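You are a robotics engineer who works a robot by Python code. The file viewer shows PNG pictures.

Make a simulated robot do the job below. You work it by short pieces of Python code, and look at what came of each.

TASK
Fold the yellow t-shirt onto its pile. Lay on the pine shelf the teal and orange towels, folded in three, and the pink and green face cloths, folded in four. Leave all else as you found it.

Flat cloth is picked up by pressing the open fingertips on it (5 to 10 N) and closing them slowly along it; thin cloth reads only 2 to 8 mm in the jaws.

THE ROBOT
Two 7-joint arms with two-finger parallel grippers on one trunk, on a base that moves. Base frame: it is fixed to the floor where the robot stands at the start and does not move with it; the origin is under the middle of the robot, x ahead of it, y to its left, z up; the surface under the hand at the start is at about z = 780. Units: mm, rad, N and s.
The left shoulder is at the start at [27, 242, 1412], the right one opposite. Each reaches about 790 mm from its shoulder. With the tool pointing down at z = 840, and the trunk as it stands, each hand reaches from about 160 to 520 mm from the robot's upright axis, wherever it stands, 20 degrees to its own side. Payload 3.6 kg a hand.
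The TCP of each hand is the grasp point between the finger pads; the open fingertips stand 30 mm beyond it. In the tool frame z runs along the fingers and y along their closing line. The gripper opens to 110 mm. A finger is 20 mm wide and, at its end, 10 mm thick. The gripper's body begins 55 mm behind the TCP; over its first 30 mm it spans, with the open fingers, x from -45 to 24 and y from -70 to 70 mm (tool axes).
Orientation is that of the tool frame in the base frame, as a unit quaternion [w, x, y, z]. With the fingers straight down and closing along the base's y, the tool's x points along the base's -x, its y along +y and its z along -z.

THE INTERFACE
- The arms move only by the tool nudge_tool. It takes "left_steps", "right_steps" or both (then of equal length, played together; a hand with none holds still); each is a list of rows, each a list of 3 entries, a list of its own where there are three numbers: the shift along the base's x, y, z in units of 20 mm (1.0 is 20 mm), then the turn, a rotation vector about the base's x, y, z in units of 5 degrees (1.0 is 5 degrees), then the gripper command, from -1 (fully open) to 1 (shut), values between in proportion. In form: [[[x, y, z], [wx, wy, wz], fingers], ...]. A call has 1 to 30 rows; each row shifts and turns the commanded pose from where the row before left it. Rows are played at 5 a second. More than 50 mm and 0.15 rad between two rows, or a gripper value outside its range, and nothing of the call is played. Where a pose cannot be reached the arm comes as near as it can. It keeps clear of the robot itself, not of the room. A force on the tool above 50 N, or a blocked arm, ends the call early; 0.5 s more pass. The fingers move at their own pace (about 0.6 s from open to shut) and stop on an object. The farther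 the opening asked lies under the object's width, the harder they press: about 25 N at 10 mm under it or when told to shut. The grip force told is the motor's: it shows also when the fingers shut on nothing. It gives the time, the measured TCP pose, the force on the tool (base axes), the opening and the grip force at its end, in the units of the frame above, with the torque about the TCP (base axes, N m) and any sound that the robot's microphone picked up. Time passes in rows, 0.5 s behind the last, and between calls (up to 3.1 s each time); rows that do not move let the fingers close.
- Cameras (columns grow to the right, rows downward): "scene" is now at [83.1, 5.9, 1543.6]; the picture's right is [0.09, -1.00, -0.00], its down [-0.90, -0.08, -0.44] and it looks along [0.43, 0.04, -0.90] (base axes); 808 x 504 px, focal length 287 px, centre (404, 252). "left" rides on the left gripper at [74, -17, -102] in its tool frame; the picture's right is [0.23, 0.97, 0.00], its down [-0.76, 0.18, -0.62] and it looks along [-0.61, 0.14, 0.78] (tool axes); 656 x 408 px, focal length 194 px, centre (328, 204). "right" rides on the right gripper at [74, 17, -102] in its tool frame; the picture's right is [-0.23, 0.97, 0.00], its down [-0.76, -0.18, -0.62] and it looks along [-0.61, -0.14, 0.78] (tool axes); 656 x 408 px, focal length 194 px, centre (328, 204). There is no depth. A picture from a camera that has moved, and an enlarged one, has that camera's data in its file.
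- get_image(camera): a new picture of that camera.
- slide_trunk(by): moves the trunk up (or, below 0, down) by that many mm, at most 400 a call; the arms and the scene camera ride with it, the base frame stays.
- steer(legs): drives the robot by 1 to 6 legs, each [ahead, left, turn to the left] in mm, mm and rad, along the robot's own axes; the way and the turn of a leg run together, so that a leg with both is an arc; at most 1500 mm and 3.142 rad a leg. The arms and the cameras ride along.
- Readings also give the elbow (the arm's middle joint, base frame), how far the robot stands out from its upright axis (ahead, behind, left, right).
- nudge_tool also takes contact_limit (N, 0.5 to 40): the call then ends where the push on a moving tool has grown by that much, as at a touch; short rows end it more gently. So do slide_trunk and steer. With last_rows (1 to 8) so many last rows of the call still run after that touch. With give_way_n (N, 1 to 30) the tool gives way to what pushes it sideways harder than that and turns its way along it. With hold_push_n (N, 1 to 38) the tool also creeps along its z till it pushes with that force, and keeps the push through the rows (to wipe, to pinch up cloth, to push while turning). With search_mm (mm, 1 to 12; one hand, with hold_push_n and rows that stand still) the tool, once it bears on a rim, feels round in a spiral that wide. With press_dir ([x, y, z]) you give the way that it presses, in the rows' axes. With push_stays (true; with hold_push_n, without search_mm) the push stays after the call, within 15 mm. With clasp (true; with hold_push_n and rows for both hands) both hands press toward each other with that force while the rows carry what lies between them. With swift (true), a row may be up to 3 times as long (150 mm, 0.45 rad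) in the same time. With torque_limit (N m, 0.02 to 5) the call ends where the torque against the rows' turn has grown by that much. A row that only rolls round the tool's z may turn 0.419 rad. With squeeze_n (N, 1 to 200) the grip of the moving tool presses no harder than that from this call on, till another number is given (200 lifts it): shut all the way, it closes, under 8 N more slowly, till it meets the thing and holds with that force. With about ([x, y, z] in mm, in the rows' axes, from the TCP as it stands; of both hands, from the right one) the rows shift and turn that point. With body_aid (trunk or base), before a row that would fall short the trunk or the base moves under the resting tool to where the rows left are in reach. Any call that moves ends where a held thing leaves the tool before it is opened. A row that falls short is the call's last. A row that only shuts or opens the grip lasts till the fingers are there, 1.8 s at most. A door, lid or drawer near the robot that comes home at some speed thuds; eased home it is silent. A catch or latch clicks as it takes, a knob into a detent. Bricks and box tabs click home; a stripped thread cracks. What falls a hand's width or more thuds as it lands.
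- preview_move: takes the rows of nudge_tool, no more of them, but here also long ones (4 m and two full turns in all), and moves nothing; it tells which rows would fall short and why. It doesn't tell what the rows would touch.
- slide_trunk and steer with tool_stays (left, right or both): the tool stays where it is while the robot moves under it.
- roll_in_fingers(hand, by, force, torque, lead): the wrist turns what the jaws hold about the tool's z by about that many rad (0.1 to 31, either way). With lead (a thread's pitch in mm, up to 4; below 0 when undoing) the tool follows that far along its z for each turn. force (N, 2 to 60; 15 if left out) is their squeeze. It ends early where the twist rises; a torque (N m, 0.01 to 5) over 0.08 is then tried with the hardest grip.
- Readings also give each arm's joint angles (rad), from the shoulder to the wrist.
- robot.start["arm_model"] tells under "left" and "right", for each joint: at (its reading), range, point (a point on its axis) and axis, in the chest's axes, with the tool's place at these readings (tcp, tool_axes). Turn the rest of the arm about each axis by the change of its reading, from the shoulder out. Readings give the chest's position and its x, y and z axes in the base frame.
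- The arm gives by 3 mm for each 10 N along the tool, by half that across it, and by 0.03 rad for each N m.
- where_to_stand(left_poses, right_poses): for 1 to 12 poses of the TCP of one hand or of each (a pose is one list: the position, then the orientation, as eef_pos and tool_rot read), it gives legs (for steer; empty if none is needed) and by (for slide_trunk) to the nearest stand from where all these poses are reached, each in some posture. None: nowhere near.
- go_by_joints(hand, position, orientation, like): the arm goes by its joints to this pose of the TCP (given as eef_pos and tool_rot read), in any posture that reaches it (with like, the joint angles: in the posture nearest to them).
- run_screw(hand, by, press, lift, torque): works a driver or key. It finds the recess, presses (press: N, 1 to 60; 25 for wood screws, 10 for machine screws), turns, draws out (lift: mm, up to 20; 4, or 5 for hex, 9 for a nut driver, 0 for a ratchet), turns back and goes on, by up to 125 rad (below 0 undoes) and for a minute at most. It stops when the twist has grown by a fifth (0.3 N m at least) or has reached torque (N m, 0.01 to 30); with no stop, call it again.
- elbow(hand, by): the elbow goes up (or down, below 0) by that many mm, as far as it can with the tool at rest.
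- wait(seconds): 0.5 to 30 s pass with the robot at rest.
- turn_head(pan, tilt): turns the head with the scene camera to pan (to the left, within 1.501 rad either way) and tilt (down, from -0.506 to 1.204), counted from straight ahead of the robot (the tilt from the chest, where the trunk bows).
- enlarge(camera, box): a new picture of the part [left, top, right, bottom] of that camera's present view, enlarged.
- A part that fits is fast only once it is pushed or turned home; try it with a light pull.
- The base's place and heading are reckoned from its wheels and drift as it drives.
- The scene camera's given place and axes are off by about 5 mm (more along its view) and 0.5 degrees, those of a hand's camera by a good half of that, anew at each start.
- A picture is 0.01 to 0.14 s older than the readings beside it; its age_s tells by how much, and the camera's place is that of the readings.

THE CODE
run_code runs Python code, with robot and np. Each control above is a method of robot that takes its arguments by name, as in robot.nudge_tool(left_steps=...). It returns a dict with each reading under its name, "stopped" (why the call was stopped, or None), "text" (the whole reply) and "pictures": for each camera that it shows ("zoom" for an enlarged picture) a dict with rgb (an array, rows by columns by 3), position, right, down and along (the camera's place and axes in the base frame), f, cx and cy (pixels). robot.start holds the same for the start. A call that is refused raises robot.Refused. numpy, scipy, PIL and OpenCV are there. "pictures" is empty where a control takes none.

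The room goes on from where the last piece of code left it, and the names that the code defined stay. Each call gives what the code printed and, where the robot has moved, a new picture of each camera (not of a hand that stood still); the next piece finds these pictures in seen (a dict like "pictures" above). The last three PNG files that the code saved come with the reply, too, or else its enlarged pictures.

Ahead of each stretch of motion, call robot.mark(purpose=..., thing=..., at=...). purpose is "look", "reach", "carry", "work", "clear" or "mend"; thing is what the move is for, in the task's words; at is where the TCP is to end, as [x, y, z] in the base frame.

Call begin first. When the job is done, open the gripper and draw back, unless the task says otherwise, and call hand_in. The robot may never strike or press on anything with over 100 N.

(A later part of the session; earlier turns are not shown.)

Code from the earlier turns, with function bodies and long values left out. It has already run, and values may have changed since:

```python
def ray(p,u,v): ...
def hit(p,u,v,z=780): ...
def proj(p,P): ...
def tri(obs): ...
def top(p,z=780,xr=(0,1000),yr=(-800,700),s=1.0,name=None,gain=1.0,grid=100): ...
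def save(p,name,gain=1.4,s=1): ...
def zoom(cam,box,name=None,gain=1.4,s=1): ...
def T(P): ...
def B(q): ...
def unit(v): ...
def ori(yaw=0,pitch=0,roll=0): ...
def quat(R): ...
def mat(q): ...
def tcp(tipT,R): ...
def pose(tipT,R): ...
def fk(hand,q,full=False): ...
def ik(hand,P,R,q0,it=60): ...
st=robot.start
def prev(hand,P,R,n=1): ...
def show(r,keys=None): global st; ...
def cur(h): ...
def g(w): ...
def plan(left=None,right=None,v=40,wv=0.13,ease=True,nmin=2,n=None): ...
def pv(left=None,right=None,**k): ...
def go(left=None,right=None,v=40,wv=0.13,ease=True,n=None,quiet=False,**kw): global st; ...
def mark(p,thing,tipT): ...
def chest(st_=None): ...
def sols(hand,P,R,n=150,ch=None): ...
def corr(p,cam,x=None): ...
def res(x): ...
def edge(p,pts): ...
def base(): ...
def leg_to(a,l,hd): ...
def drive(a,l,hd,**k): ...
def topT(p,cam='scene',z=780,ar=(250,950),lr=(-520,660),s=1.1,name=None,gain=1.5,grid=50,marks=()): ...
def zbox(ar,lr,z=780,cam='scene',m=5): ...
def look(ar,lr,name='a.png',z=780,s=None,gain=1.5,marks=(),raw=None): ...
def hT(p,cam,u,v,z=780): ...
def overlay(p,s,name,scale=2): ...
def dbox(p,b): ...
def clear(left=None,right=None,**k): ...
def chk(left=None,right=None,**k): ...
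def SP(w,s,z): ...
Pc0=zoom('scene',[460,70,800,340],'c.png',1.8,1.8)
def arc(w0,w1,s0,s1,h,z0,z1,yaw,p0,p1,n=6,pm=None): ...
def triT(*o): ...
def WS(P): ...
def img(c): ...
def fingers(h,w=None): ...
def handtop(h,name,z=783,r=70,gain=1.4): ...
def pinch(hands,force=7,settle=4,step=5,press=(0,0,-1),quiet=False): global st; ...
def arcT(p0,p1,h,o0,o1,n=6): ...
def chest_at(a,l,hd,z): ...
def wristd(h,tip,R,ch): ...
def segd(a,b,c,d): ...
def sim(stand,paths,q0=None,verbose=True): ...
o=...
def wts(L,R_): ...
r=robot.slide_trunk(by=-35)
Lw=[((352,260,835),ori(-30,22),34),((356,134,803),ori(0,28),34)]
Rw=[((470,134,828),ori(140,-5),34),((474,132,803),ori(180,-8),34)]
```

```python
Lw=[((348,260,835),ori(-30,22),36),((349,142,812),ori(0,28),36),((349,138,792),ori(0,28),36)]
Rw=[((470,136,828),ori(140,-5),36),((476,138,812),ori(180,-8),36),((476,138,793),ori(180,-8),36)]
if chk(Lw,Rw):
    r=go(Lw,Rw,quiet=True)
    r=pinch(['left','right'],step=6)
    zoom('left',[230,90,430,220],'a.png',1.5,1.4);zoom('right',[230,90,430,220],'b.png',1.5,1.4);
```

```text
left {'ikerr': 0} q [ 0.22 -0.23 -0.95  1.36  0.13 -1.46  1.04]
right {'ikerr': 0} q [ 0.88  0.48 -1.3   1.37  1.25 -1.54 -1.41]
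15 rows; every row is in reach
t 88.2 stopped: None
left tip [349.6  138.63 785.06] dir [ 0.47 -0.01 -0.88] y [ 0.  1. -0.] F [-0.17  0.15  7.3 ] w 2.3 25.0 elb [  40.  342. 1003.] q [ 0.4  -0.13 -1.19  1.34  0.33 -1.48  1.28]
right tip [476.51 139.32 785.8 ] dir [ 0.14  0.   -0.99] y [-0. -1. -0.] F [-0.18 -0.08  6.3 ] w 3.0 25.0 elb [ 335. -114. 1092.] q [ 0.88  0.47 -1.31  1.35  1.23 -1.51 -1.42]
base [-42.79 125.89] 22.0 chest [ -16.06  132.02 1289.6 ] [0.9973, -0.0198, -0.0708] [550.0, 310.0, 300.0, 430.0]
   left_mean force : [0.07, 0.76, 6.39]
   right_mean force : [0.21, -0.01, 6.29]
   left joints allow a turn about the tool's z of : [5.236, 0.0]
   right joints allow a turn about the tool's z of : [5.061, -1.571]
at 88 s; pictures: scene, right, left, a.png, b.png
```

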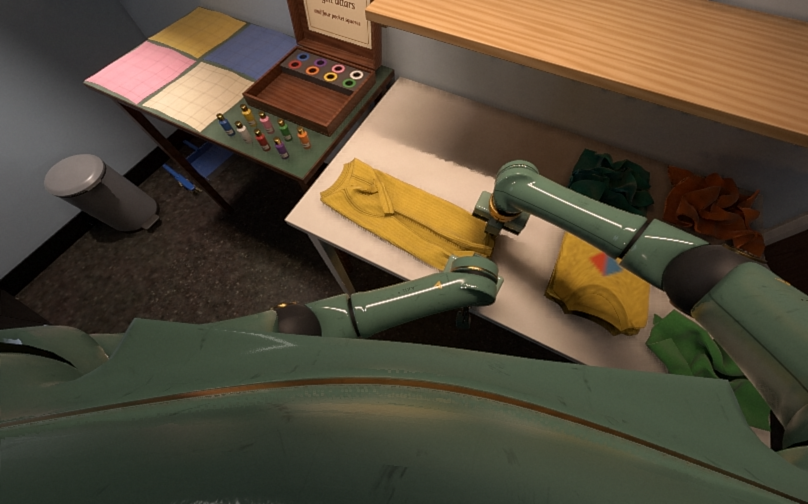

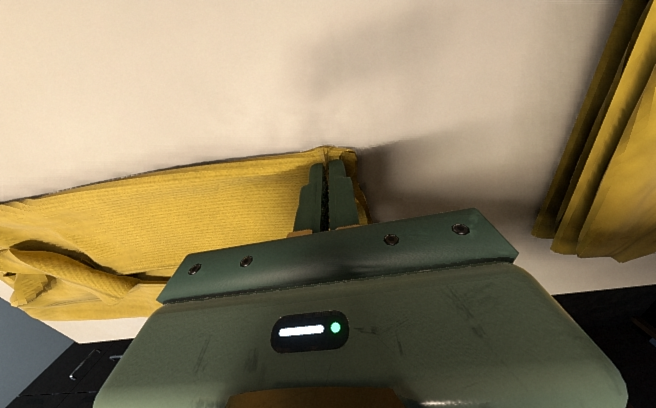

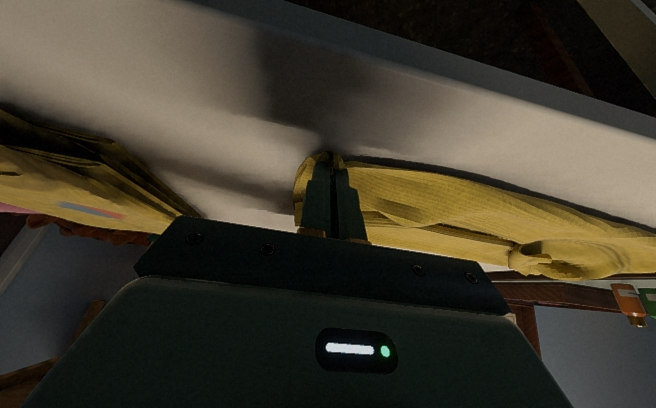

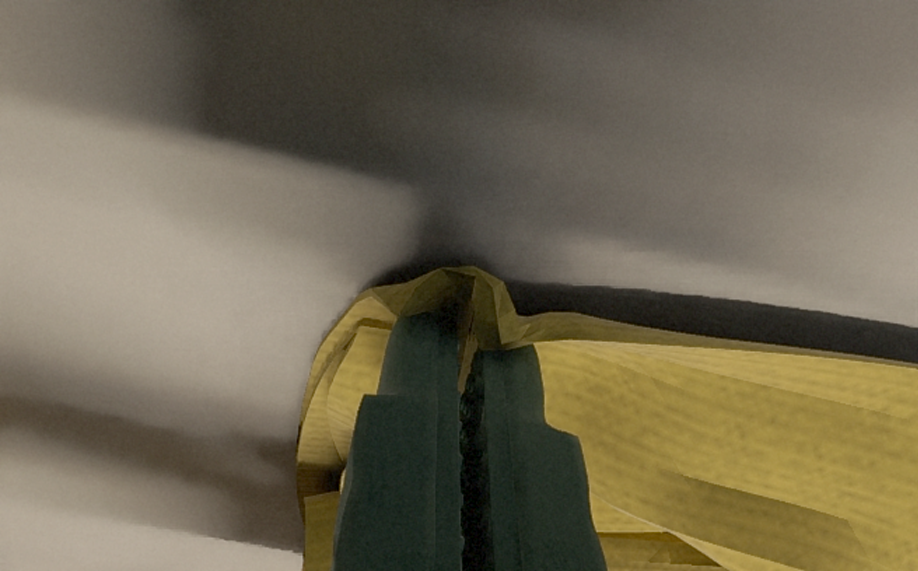

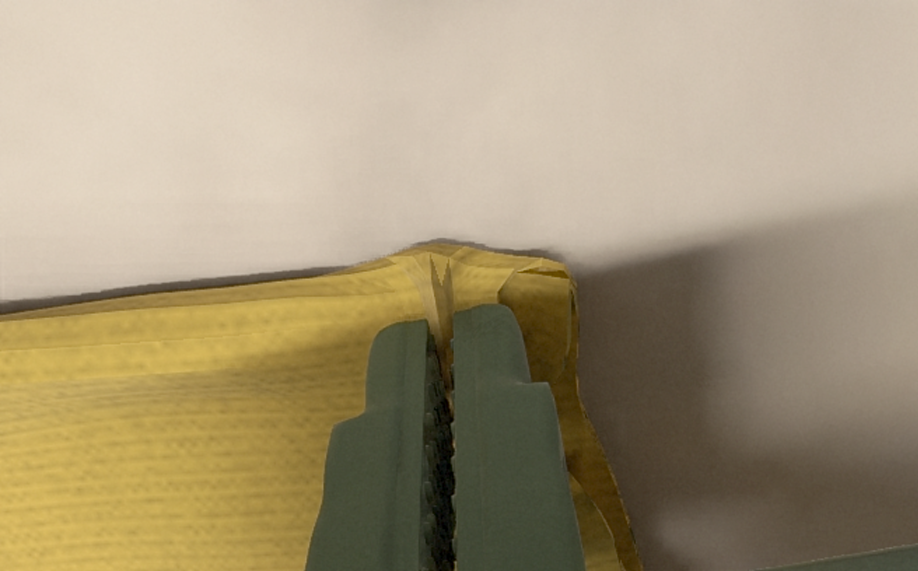

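```python
mark('work','yellow t-shirt',(366,545,815))
Lw=[((349,146,830),None,None),((349,182,888),None,None)];Rw=[((476,146,830),None,None),((476,182,888),None,None)]
if chk(Lw,Rw,v=30):
    r=go(Lw,Rw,v=30,quiet=True)
    b,h=base();r=drive(b[0]+16,b[1]+305,h)
    p=look((250,650),(200,650),name='c.png',raw='b.png')
```

```text
left {'ikerr': 0} q [ 0.36 -0.09 -1.    1.74  0.53 -1.91  1.24]
right {'ikerr': 0} q [ 1.04  0.45 -1.28  1.5   1.47 -1.82 -1.2 ]
6 rows; every row is in reach
t 92.9 stopped: None
left tip [364.51 486.35 885.29] dir [ 0.47 -0.01 -0.88] y [ 0.01  1.   -0.  ] F [0.33 0.25 0.3 ] w 2.3 24.8 elb [ 42. 658. 997.] q [ 0.35 -0.09 -0.99  1.74  0.53 -1.91  1.23]
right tip [491.61 484.34 884.8 ] dir [ 0.14 -0.   -0.99] y [-0. -1. -0.] F [-0.01  0.54  0.7 ] w 3.0 24.4 elb [ 377.  208. 1129.] q [ 1.03  0.45 -1.28  1.51  1.47 -1.82 -1.2 ]
base [-25.08 426.61] 21.6 chest [   0.48  437.03 1290.1 ] [0.9972, -0.0227, -0.0716] [570.0, 330.0, 300.0, 420.0]
at 93 s; pictures: scene, right, left, b.png, c.png
```

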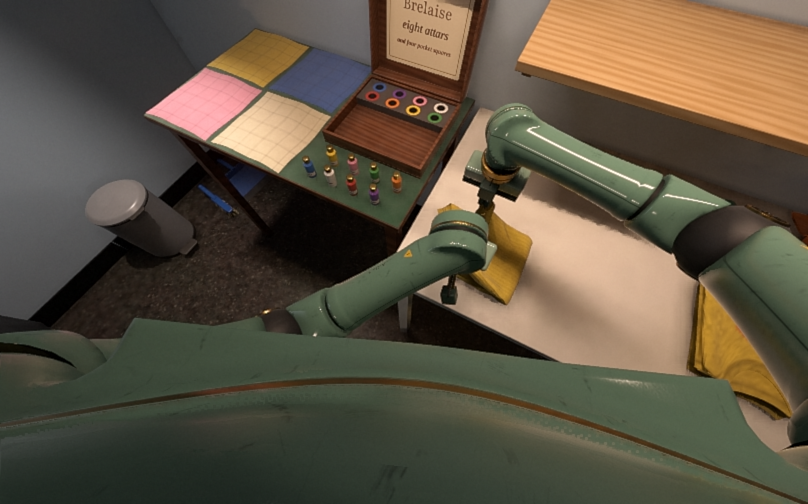

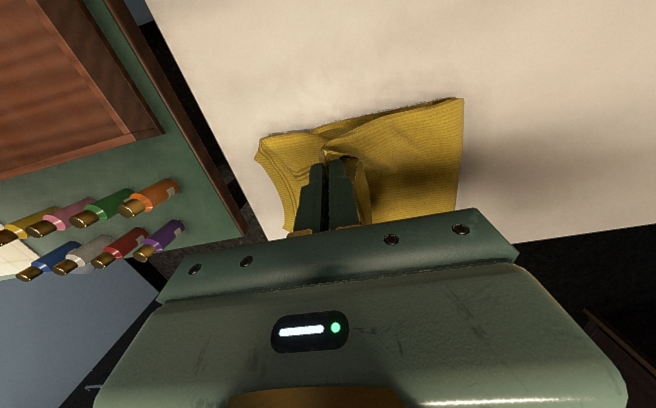

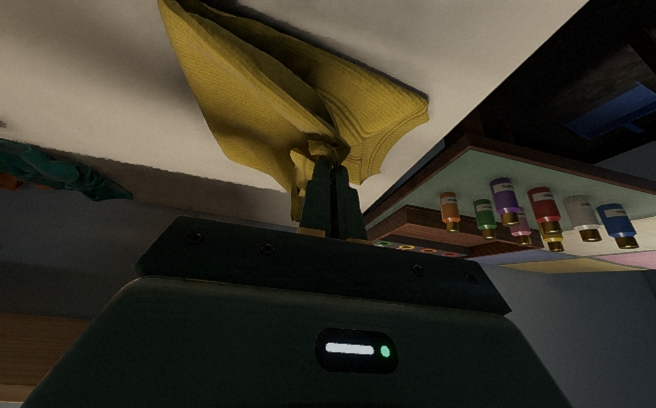

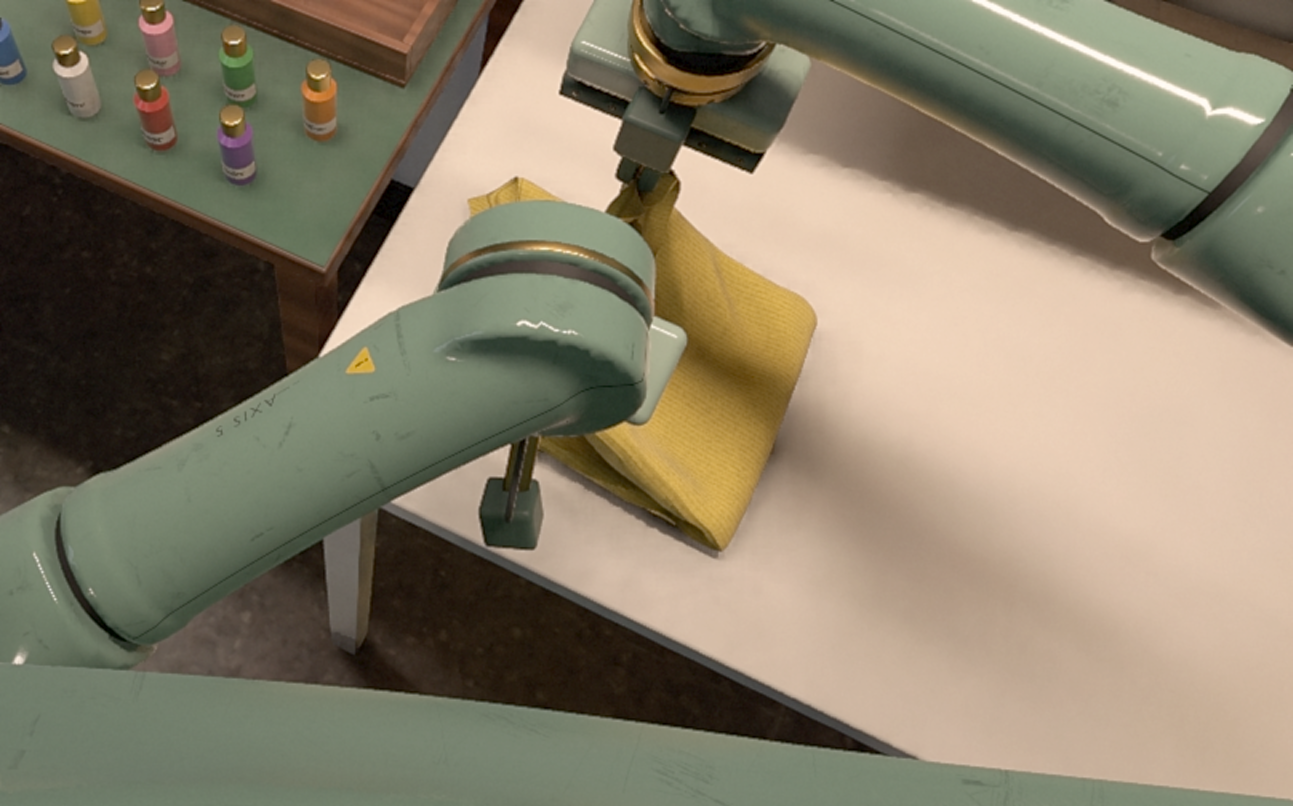

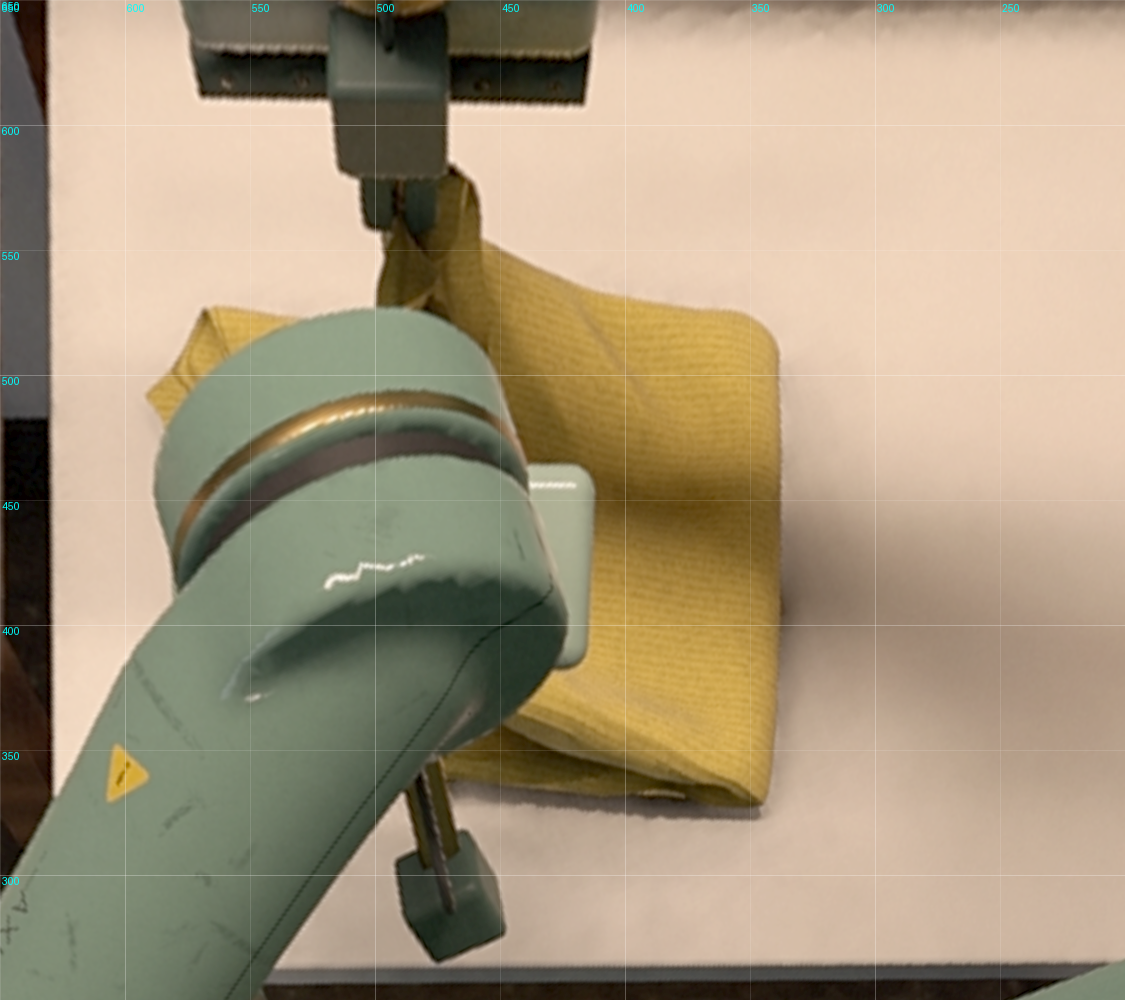

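```python
Lw=[((366,512,850),None,0),((367,530,810),None,0)];Rw=[((493,510,850),None,0),((494,528,812),None,0)]
L2=[((367,572,806),None,26),((367,580,850),None,30)];R2=[((494,570,808),ori(180,-8,4),26),((494,575,852),ori(180,-8,10),30)]
if chk(Lw+L2,Rw+R2,v=22):
    r=go(Lw,Rw,v=22)
    zoom('left',[200,20,480,220],'a.png',1.7,1.4);zoom('right',[220,80,490,240],'b.png',1.3,1.4);
```

```text
left {'ikerr': 0} q [ 0.4   0.17 -0.95  1.78  0.62 -1.7   1.13]
right {'ikerr': 0} q [ 1.1  -0.05 -1.31  0.8   1.37 -1.82 -1.32]
10 rows; every row is in reach
t 94.5 stopped: None
left tip [367.6  529.48 810.39] dir [ 0.47 -0.01 -0.88] y [ 0.01  1.   -0.  ] F [ 0.45 -0.03  0.6 ] w 2.3 24.9 elb [ 31. 702. 994.] q [ 0.37  0.06 -1.03  1.6   0.46 -1.57  1.14]
right tip [493.93 527.42 812.3 ] dir [ 0.14  0.   -0.99] y [-0. -1. -0.] F [-0.21  0.24  1.2 ] w 3.0 25.0 elb [ 356.  268. 1103.] q [ 0.97  0.24 -1.31  1.15  1.28 -1.59 -1.38]
base [-25.08 426.61] 21.6 chest [   0.3   436.41 1290.1 ] [0.9972, -0.0229, -0.0713] [590.0, 330.0, 310.0, 360.0]
   left joints allow a turn about the tool's z of : [5.411, -0.698]
   right joints allow a turn about the tool's z of : [4.887, -1.571]
at 95 s; pictures: scene, right, left, a.png, b.png
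```

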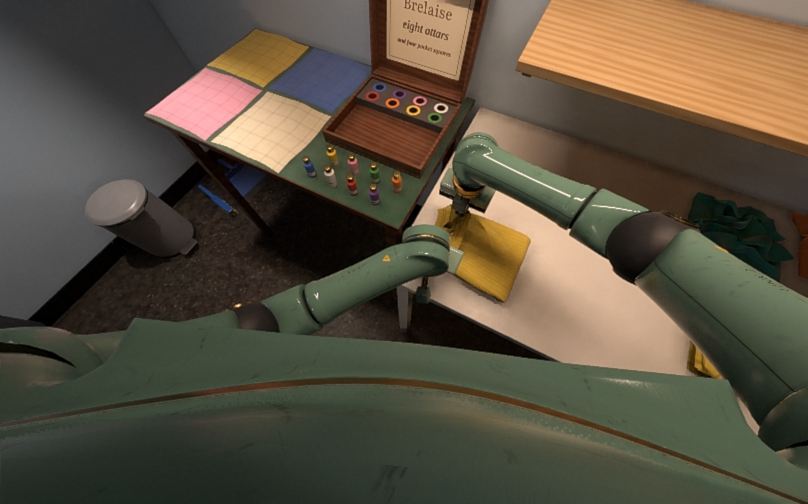

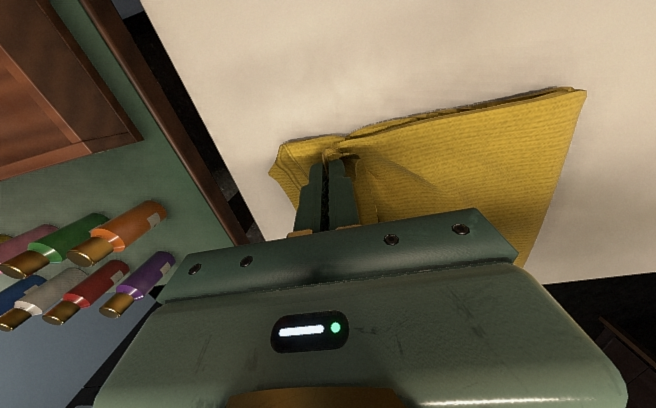

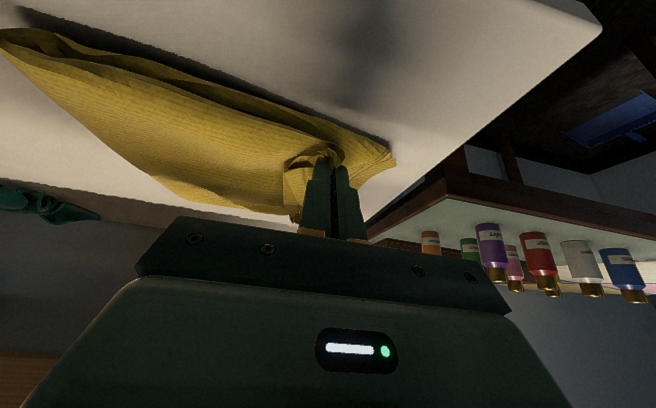

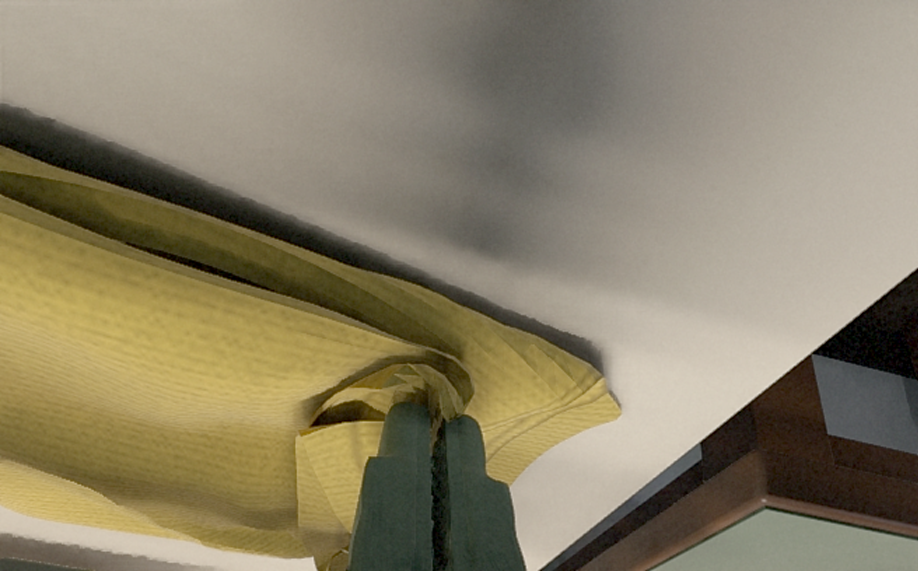

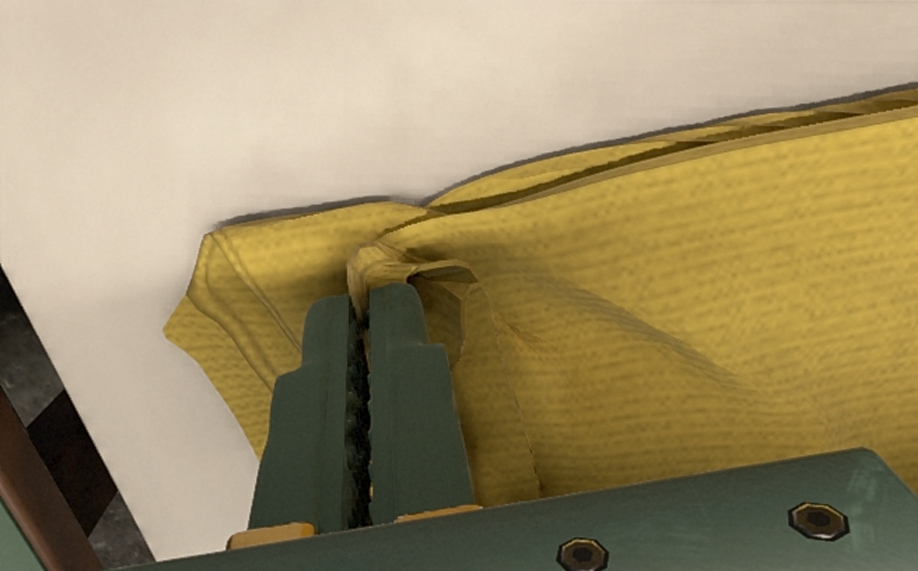

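```python
mark('clear','yellow t-shirt',(367,585,850))
r=go([((367,530,813),None,74)],[((494,528,815),None,74)],n=2,quiet=True)
L2=[((367,532,806),None,74),((367,560,806),None,52),((367,588,805),None,30),((367,590,850),None,30)]
R2=[((494,530,809),None,74),((494,558,809),ori(180,-8,-3),52),((494,586,808),ori(180,-8,-8),30),((494,586,852),ori(180,-8,-10),30)]
print(T(ori(180,-8,-8)[:,2]))
if chk(L2,R2,v=14):
    r=go(L2,R2,v=14)
    p=look((250,650),(200,650),name='c.png',raw='b.png')
```

```text
[ 0.14  0.14 -0.98]
left {'ikerr': 0} q [ 0.41  0.2  -0.94  1.79  0.64 -1.69  1.11]
right {'ikerr': 0} q [ 1.01  0.2  -1.26  1.17  1.29 -1.5  -1.42]
10 rows; every row is in reach
t 98.4 stopped: None
left tip [367.02 589.94 849.74] dir [ 0.46 -0.01 -0.89] y [ 0.01  1.   -0.01] F [0.37 0.16 0.1 ] w 29.8 0.1 elb [  24.  747. 1001.] q [ 0.4   0.2  -0.93  1.79  0.64 -1.69  1.11]
right tip [494.48 585.86 852.24] dir [ 0.14  0.17 -0.98] y [ 0.03 -0.98 -0.17] F [0.11 0.26 0.5 ] w 30.2 0.1 elb [ 358.  282. 1112.] q [ 1.01  0.2  -1.25  1.17  1.29 -1.51 -1.42]
base [-25.08 426.61] 21.6 chest [   0.3   436.41 1290.1 ] [0.9972, -0.0228, -0.0712] [600.0, 330.0, 340.0, 350.0]
   left joints allow a turn about the tool's z of : [5.411, -1.222]
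   right joints allow a turn about the tool's z of : [4.712, -1.571]
at 98 s; pictures: scene, right, left, b.png, c.png
```

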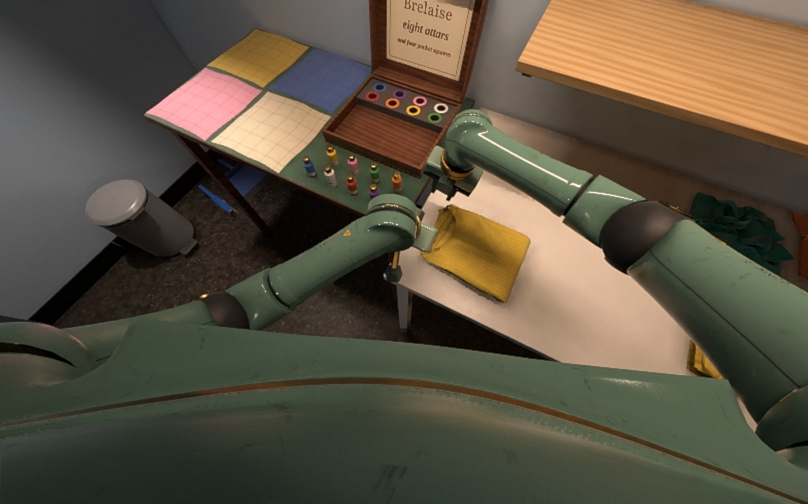

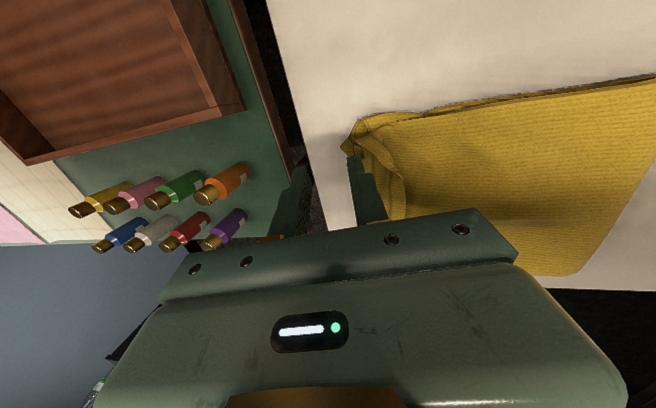

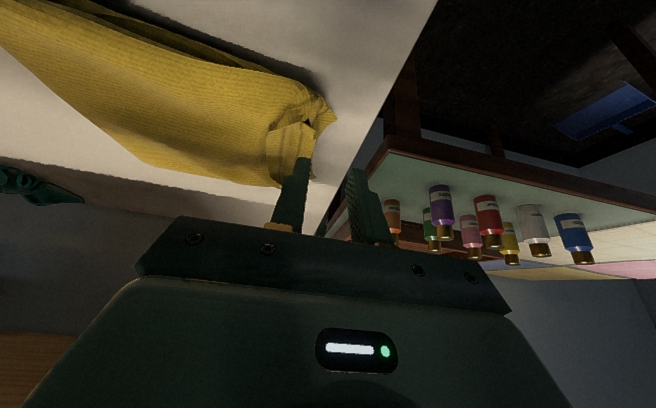

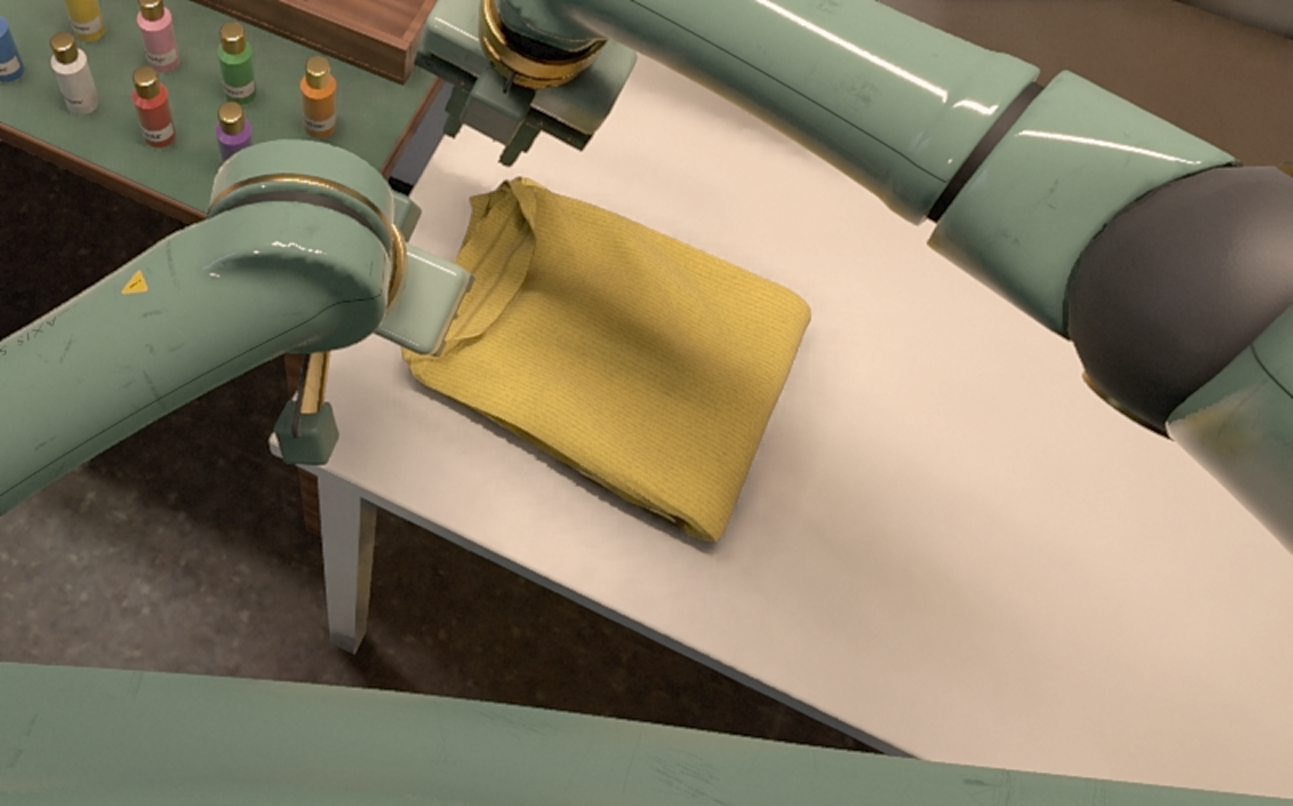

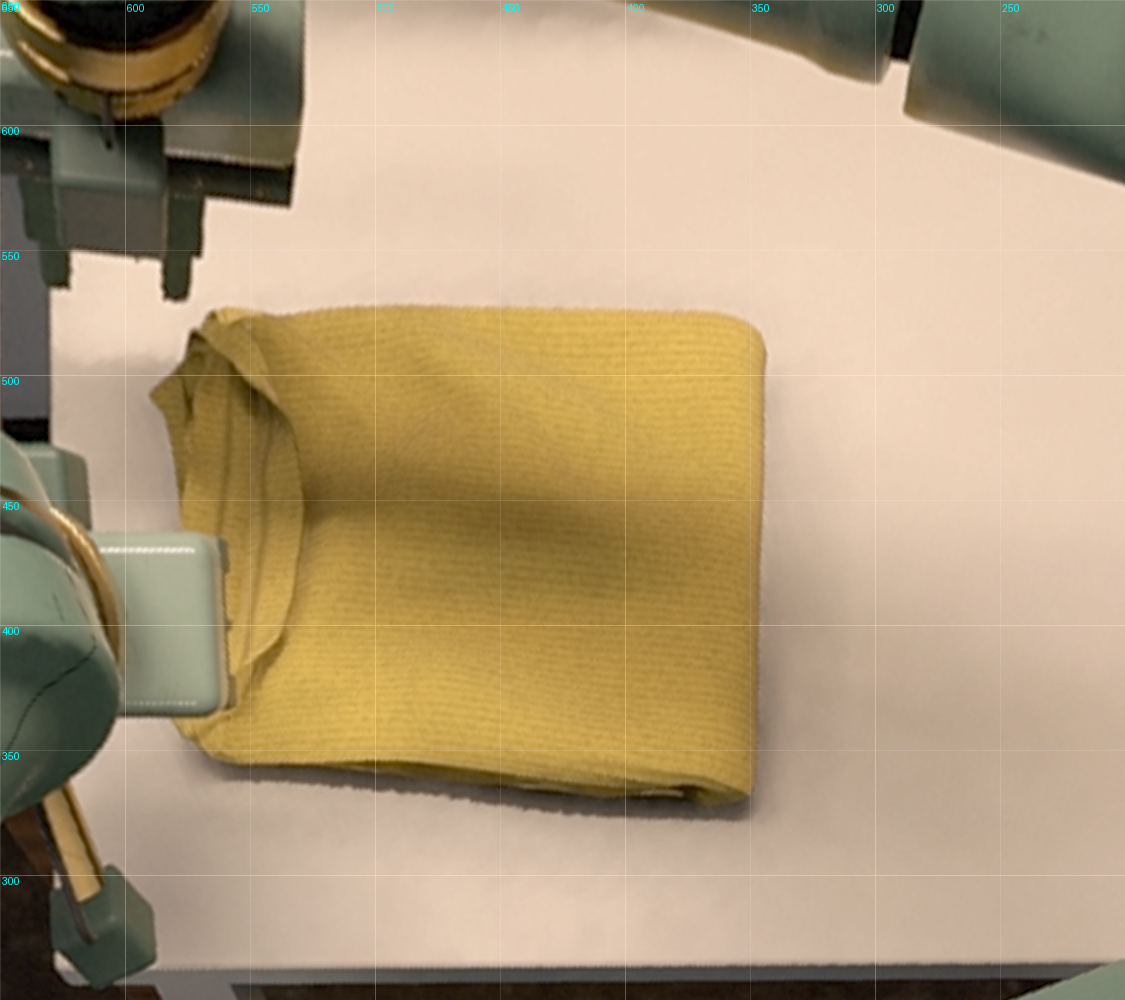

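```python
Lw=[((356,420,850),ori(0,24),40),((352,364,825),ori(0,22),40),((352,363,799),ori(0,22),40)]
Rw=[((497,418,852),ori(180,-3),40),((498,362,825),ori(180,0),40),((498,361,800),ori(180,0),40)]
if chk(Lw,Rw):
    mark('reach','yellow t-shirt',Lw[-1][0]);r=go(Lw,Rw,quiet=True)
    r=pinch(['left','right'],force=8,step=7,settle=5)
    zoom('left',[230,90,430,220],'a.png',1.6,1.4);zoom('right',[230,90,430,220],'b.png',1.4,1.4);
```

```text
left {'ikerr': 0} q [ 0.42 -0.37 -1.22  1.12  0.38 -1.59  1.37]
right {'ikerr': 0} q [ 0.85  0.67 -1.22  1.41  1.46 -1.56 -1.6 ]
8 rows; every row is in reach
t 105.6 stopped: None
left tip [351.64 361.93 789.75] dir [ 0.38  0.   -0.92] y [0. 1. 0.] F [ 0.1 -0.5  8.8] w 6.8 19.4 elb [ 163.  614. 1087.] q [ 0.87 -0.36 -1.84  1.08  0.92 -1.43  1.79]
right tip [497.18 362.26 788.6 ] dir [ 0.  0. -1.] y [ 0. -1.  0.] F [-0.11  1.04  8.2 ] w 7.5 18.7 elb [ 347.  135. 1104.] q [ 0.84  0.65 -1.22  1.38  1.44 -1.53 -1.62]
base [-25.08 426.61] 21.6 chest [  -0.5   436.51 1289.8 ] [0.9972, -0.0229, -0.0705] [550.0, 330.0, 310.0, 480.0]
   left_mean force : [0.75, 0.48, 5.48]
   right_mean force : [0.29, 0.59, 4.93]
   left joints allow a turn about the tool's z of : [4.887, 0.0]
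   right joints allow a turn about the tool's z of : [4.712, -1.396]
at 106 s; pictures: scene, right, left, a.png, b.png
```

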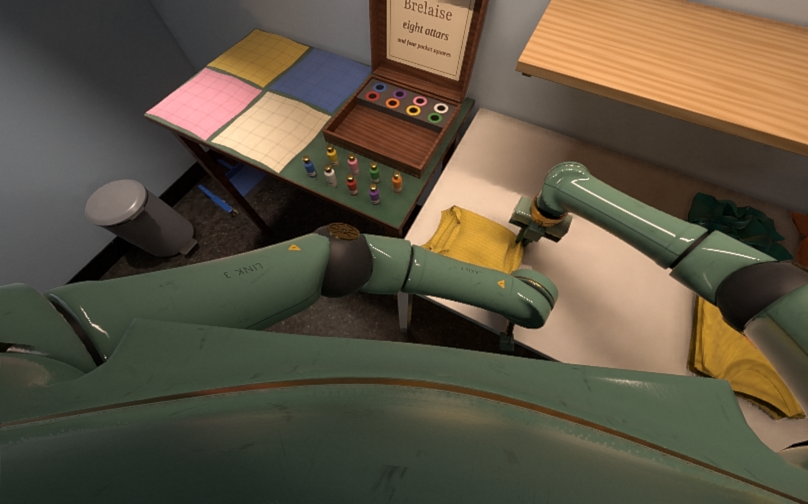

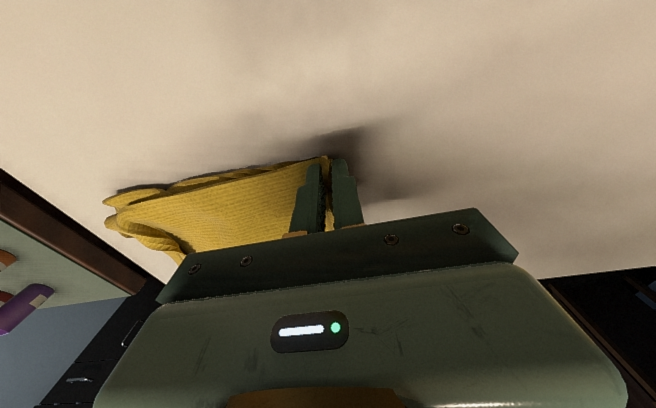

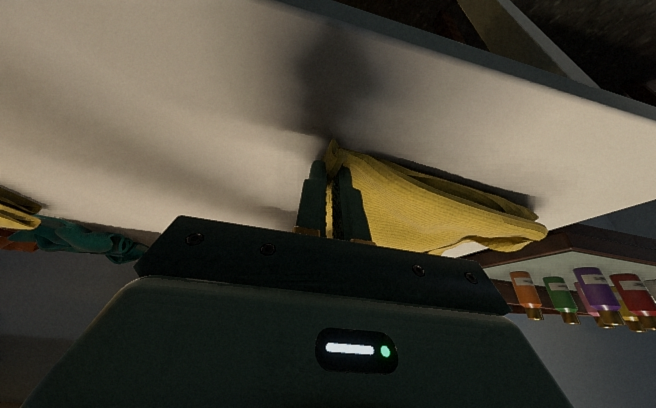

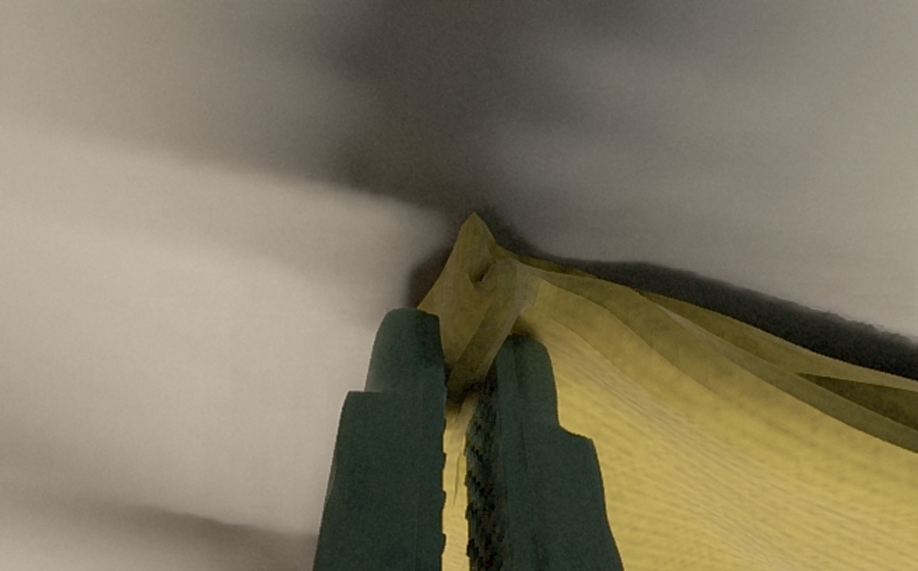

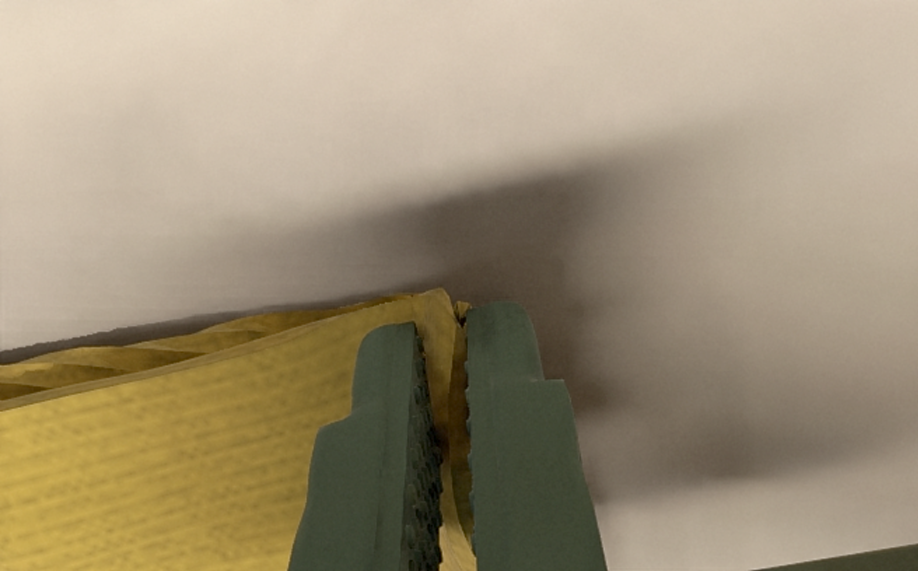

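```python
def pair(c,phi,d,lp,rp,lean):
    u=np.array([np.cos(np.radians(phi)),np.sin(np.radians(phi)),0]);c=np.array(c,float)
    return (c-u*d/2,ori(phi,lp,lean),None),(c+u*d/2,ori(phi+180,rp,-lean),None)
def pairs(lst):
    o=[pair(*x) for x in lst];return [a for a,b in o],[b for a,b in o]
Lw,Rw=pairs([((424,375,850),0,146,22,0,0),((420,425,960),-12,146,20,2,5),((405,480,1045),-40,146,17,5,14),((390,505,1080),-68.4,146,14,8,22)])
if chk(Lw,Rw,v=32):
    mark('carry','yellow t-shirt',(590,-117,830));r=go(Lw,Rw,v=32)
```

```text
left {'ikerr': 0} q [ 1.33  0.35 -1.31  2.1   1.65 -2.02  0.76]
right {'cam_sh': 38, 'ikerr': 0} q [ 1.35  0.86 -1.27  2.33  1.73 -1.9   0.47]
16 rows; every row is in reach
t 109.1 stopped: None
left tip [ 363.85  573.85 1076.48] dir [ 0.43 -0.07 -0.9 ] y [0.83 0.43 0.36] F [ 0.68 -0.58  0.2 ] w 6.1 18.1 elb [ 169.  852. 1207.] q [ 1.35  0.36 -1.33  2.1   1.65 -1.99  0.76]
right tip [ 417.58  435.73 1077.21] dir [ 0.3   0.25 -0.92] y [-0.88 -0.29 -0.37] F [-0.29  0.42  0.2 ] w 6.4 15.3 elb [ 391.   97. 1231.] q [ 1.35  0.86 -1.28  2.33  1.73 -1.9   0.47]
base [-25.08 426.61] 21.6 chest [   0.66  436.34 1289.  ] [0.9972, -0.0229, -0.0718] [440.0, 330.0, 390.0, 530.0]
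   left joints allow a turn about the tool's z of : [3.84, -2.269]
   right joints allow a turn about the tool's z of : [2.443, -3.491]
at 110 s; pictures: scene, right, left
```

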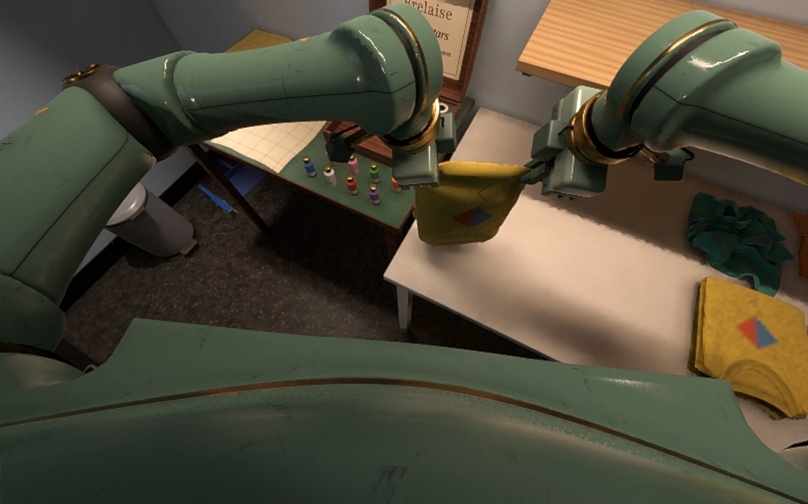

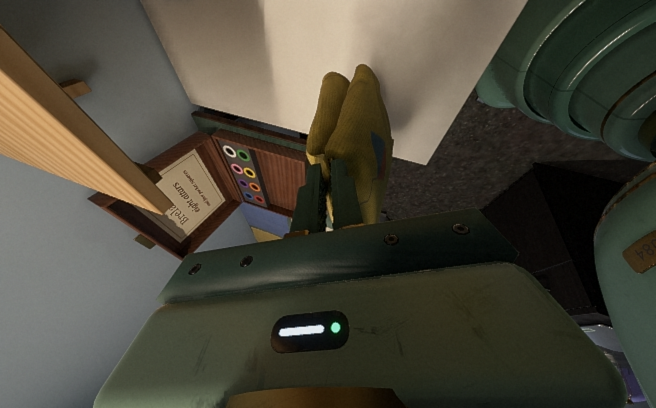

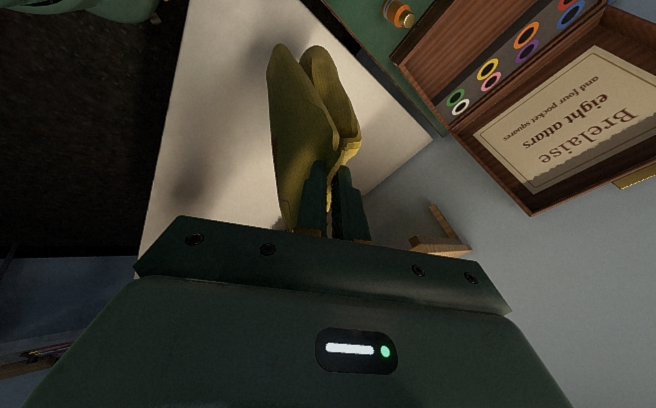

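```python
w=[hT(Pc0,'scene',u/1.8,v/1.8,0) for u,v in((1305,478),(1440,635),(1160,490))];print(w)
if max(w[0][1],w[1][1])<-1000:
    r=drive(10,-37,0)
    zoom('scene',[330,130,660,380],'a.png',1.5,1.6)
    p=look((280,700),(-330,100),z=816,name='c.png')
```

```text
[array([  940.34, -1771.91,     0.  ]), array([  660.74, -1802.91,     0.  ]), array([  936.46, -1527.27,     0.  ])]
t 113.8 stopped: None
left tip [ 422.27  -55.31 1076.48] dir [ 0.37 -0.23 -0.9 ] y [0.93 0.08 0.36] F [ 0.37 -0.61  0.1 ] w 6.1 18.2 elb [ 348.  275. 1208.] q [ 1.35  0.36 -1.33  2.1   1.65 -1.99  0.76]
right tip [ 419.01 -203.52 1076.88] dir [ 0.37  0.12 -0.92] y [-0.93  0.06 -0.37] F [0.28 0.88 0.2 ] w 6.2 15.8 elb [ 265. -507. 1230.] q [ 1.35  0.86 -1.27  2.33  1.73 -1.9   0.47]
base [  7.74 -44.84] -0.8 chest [  33.78  -44.   1289.1 ] [0.9132, -0.401, -0.072] [440.0, 320.0, 390.0, 530.0]
at 115 s; pictures: scene, right, left, a.png, c.png
```

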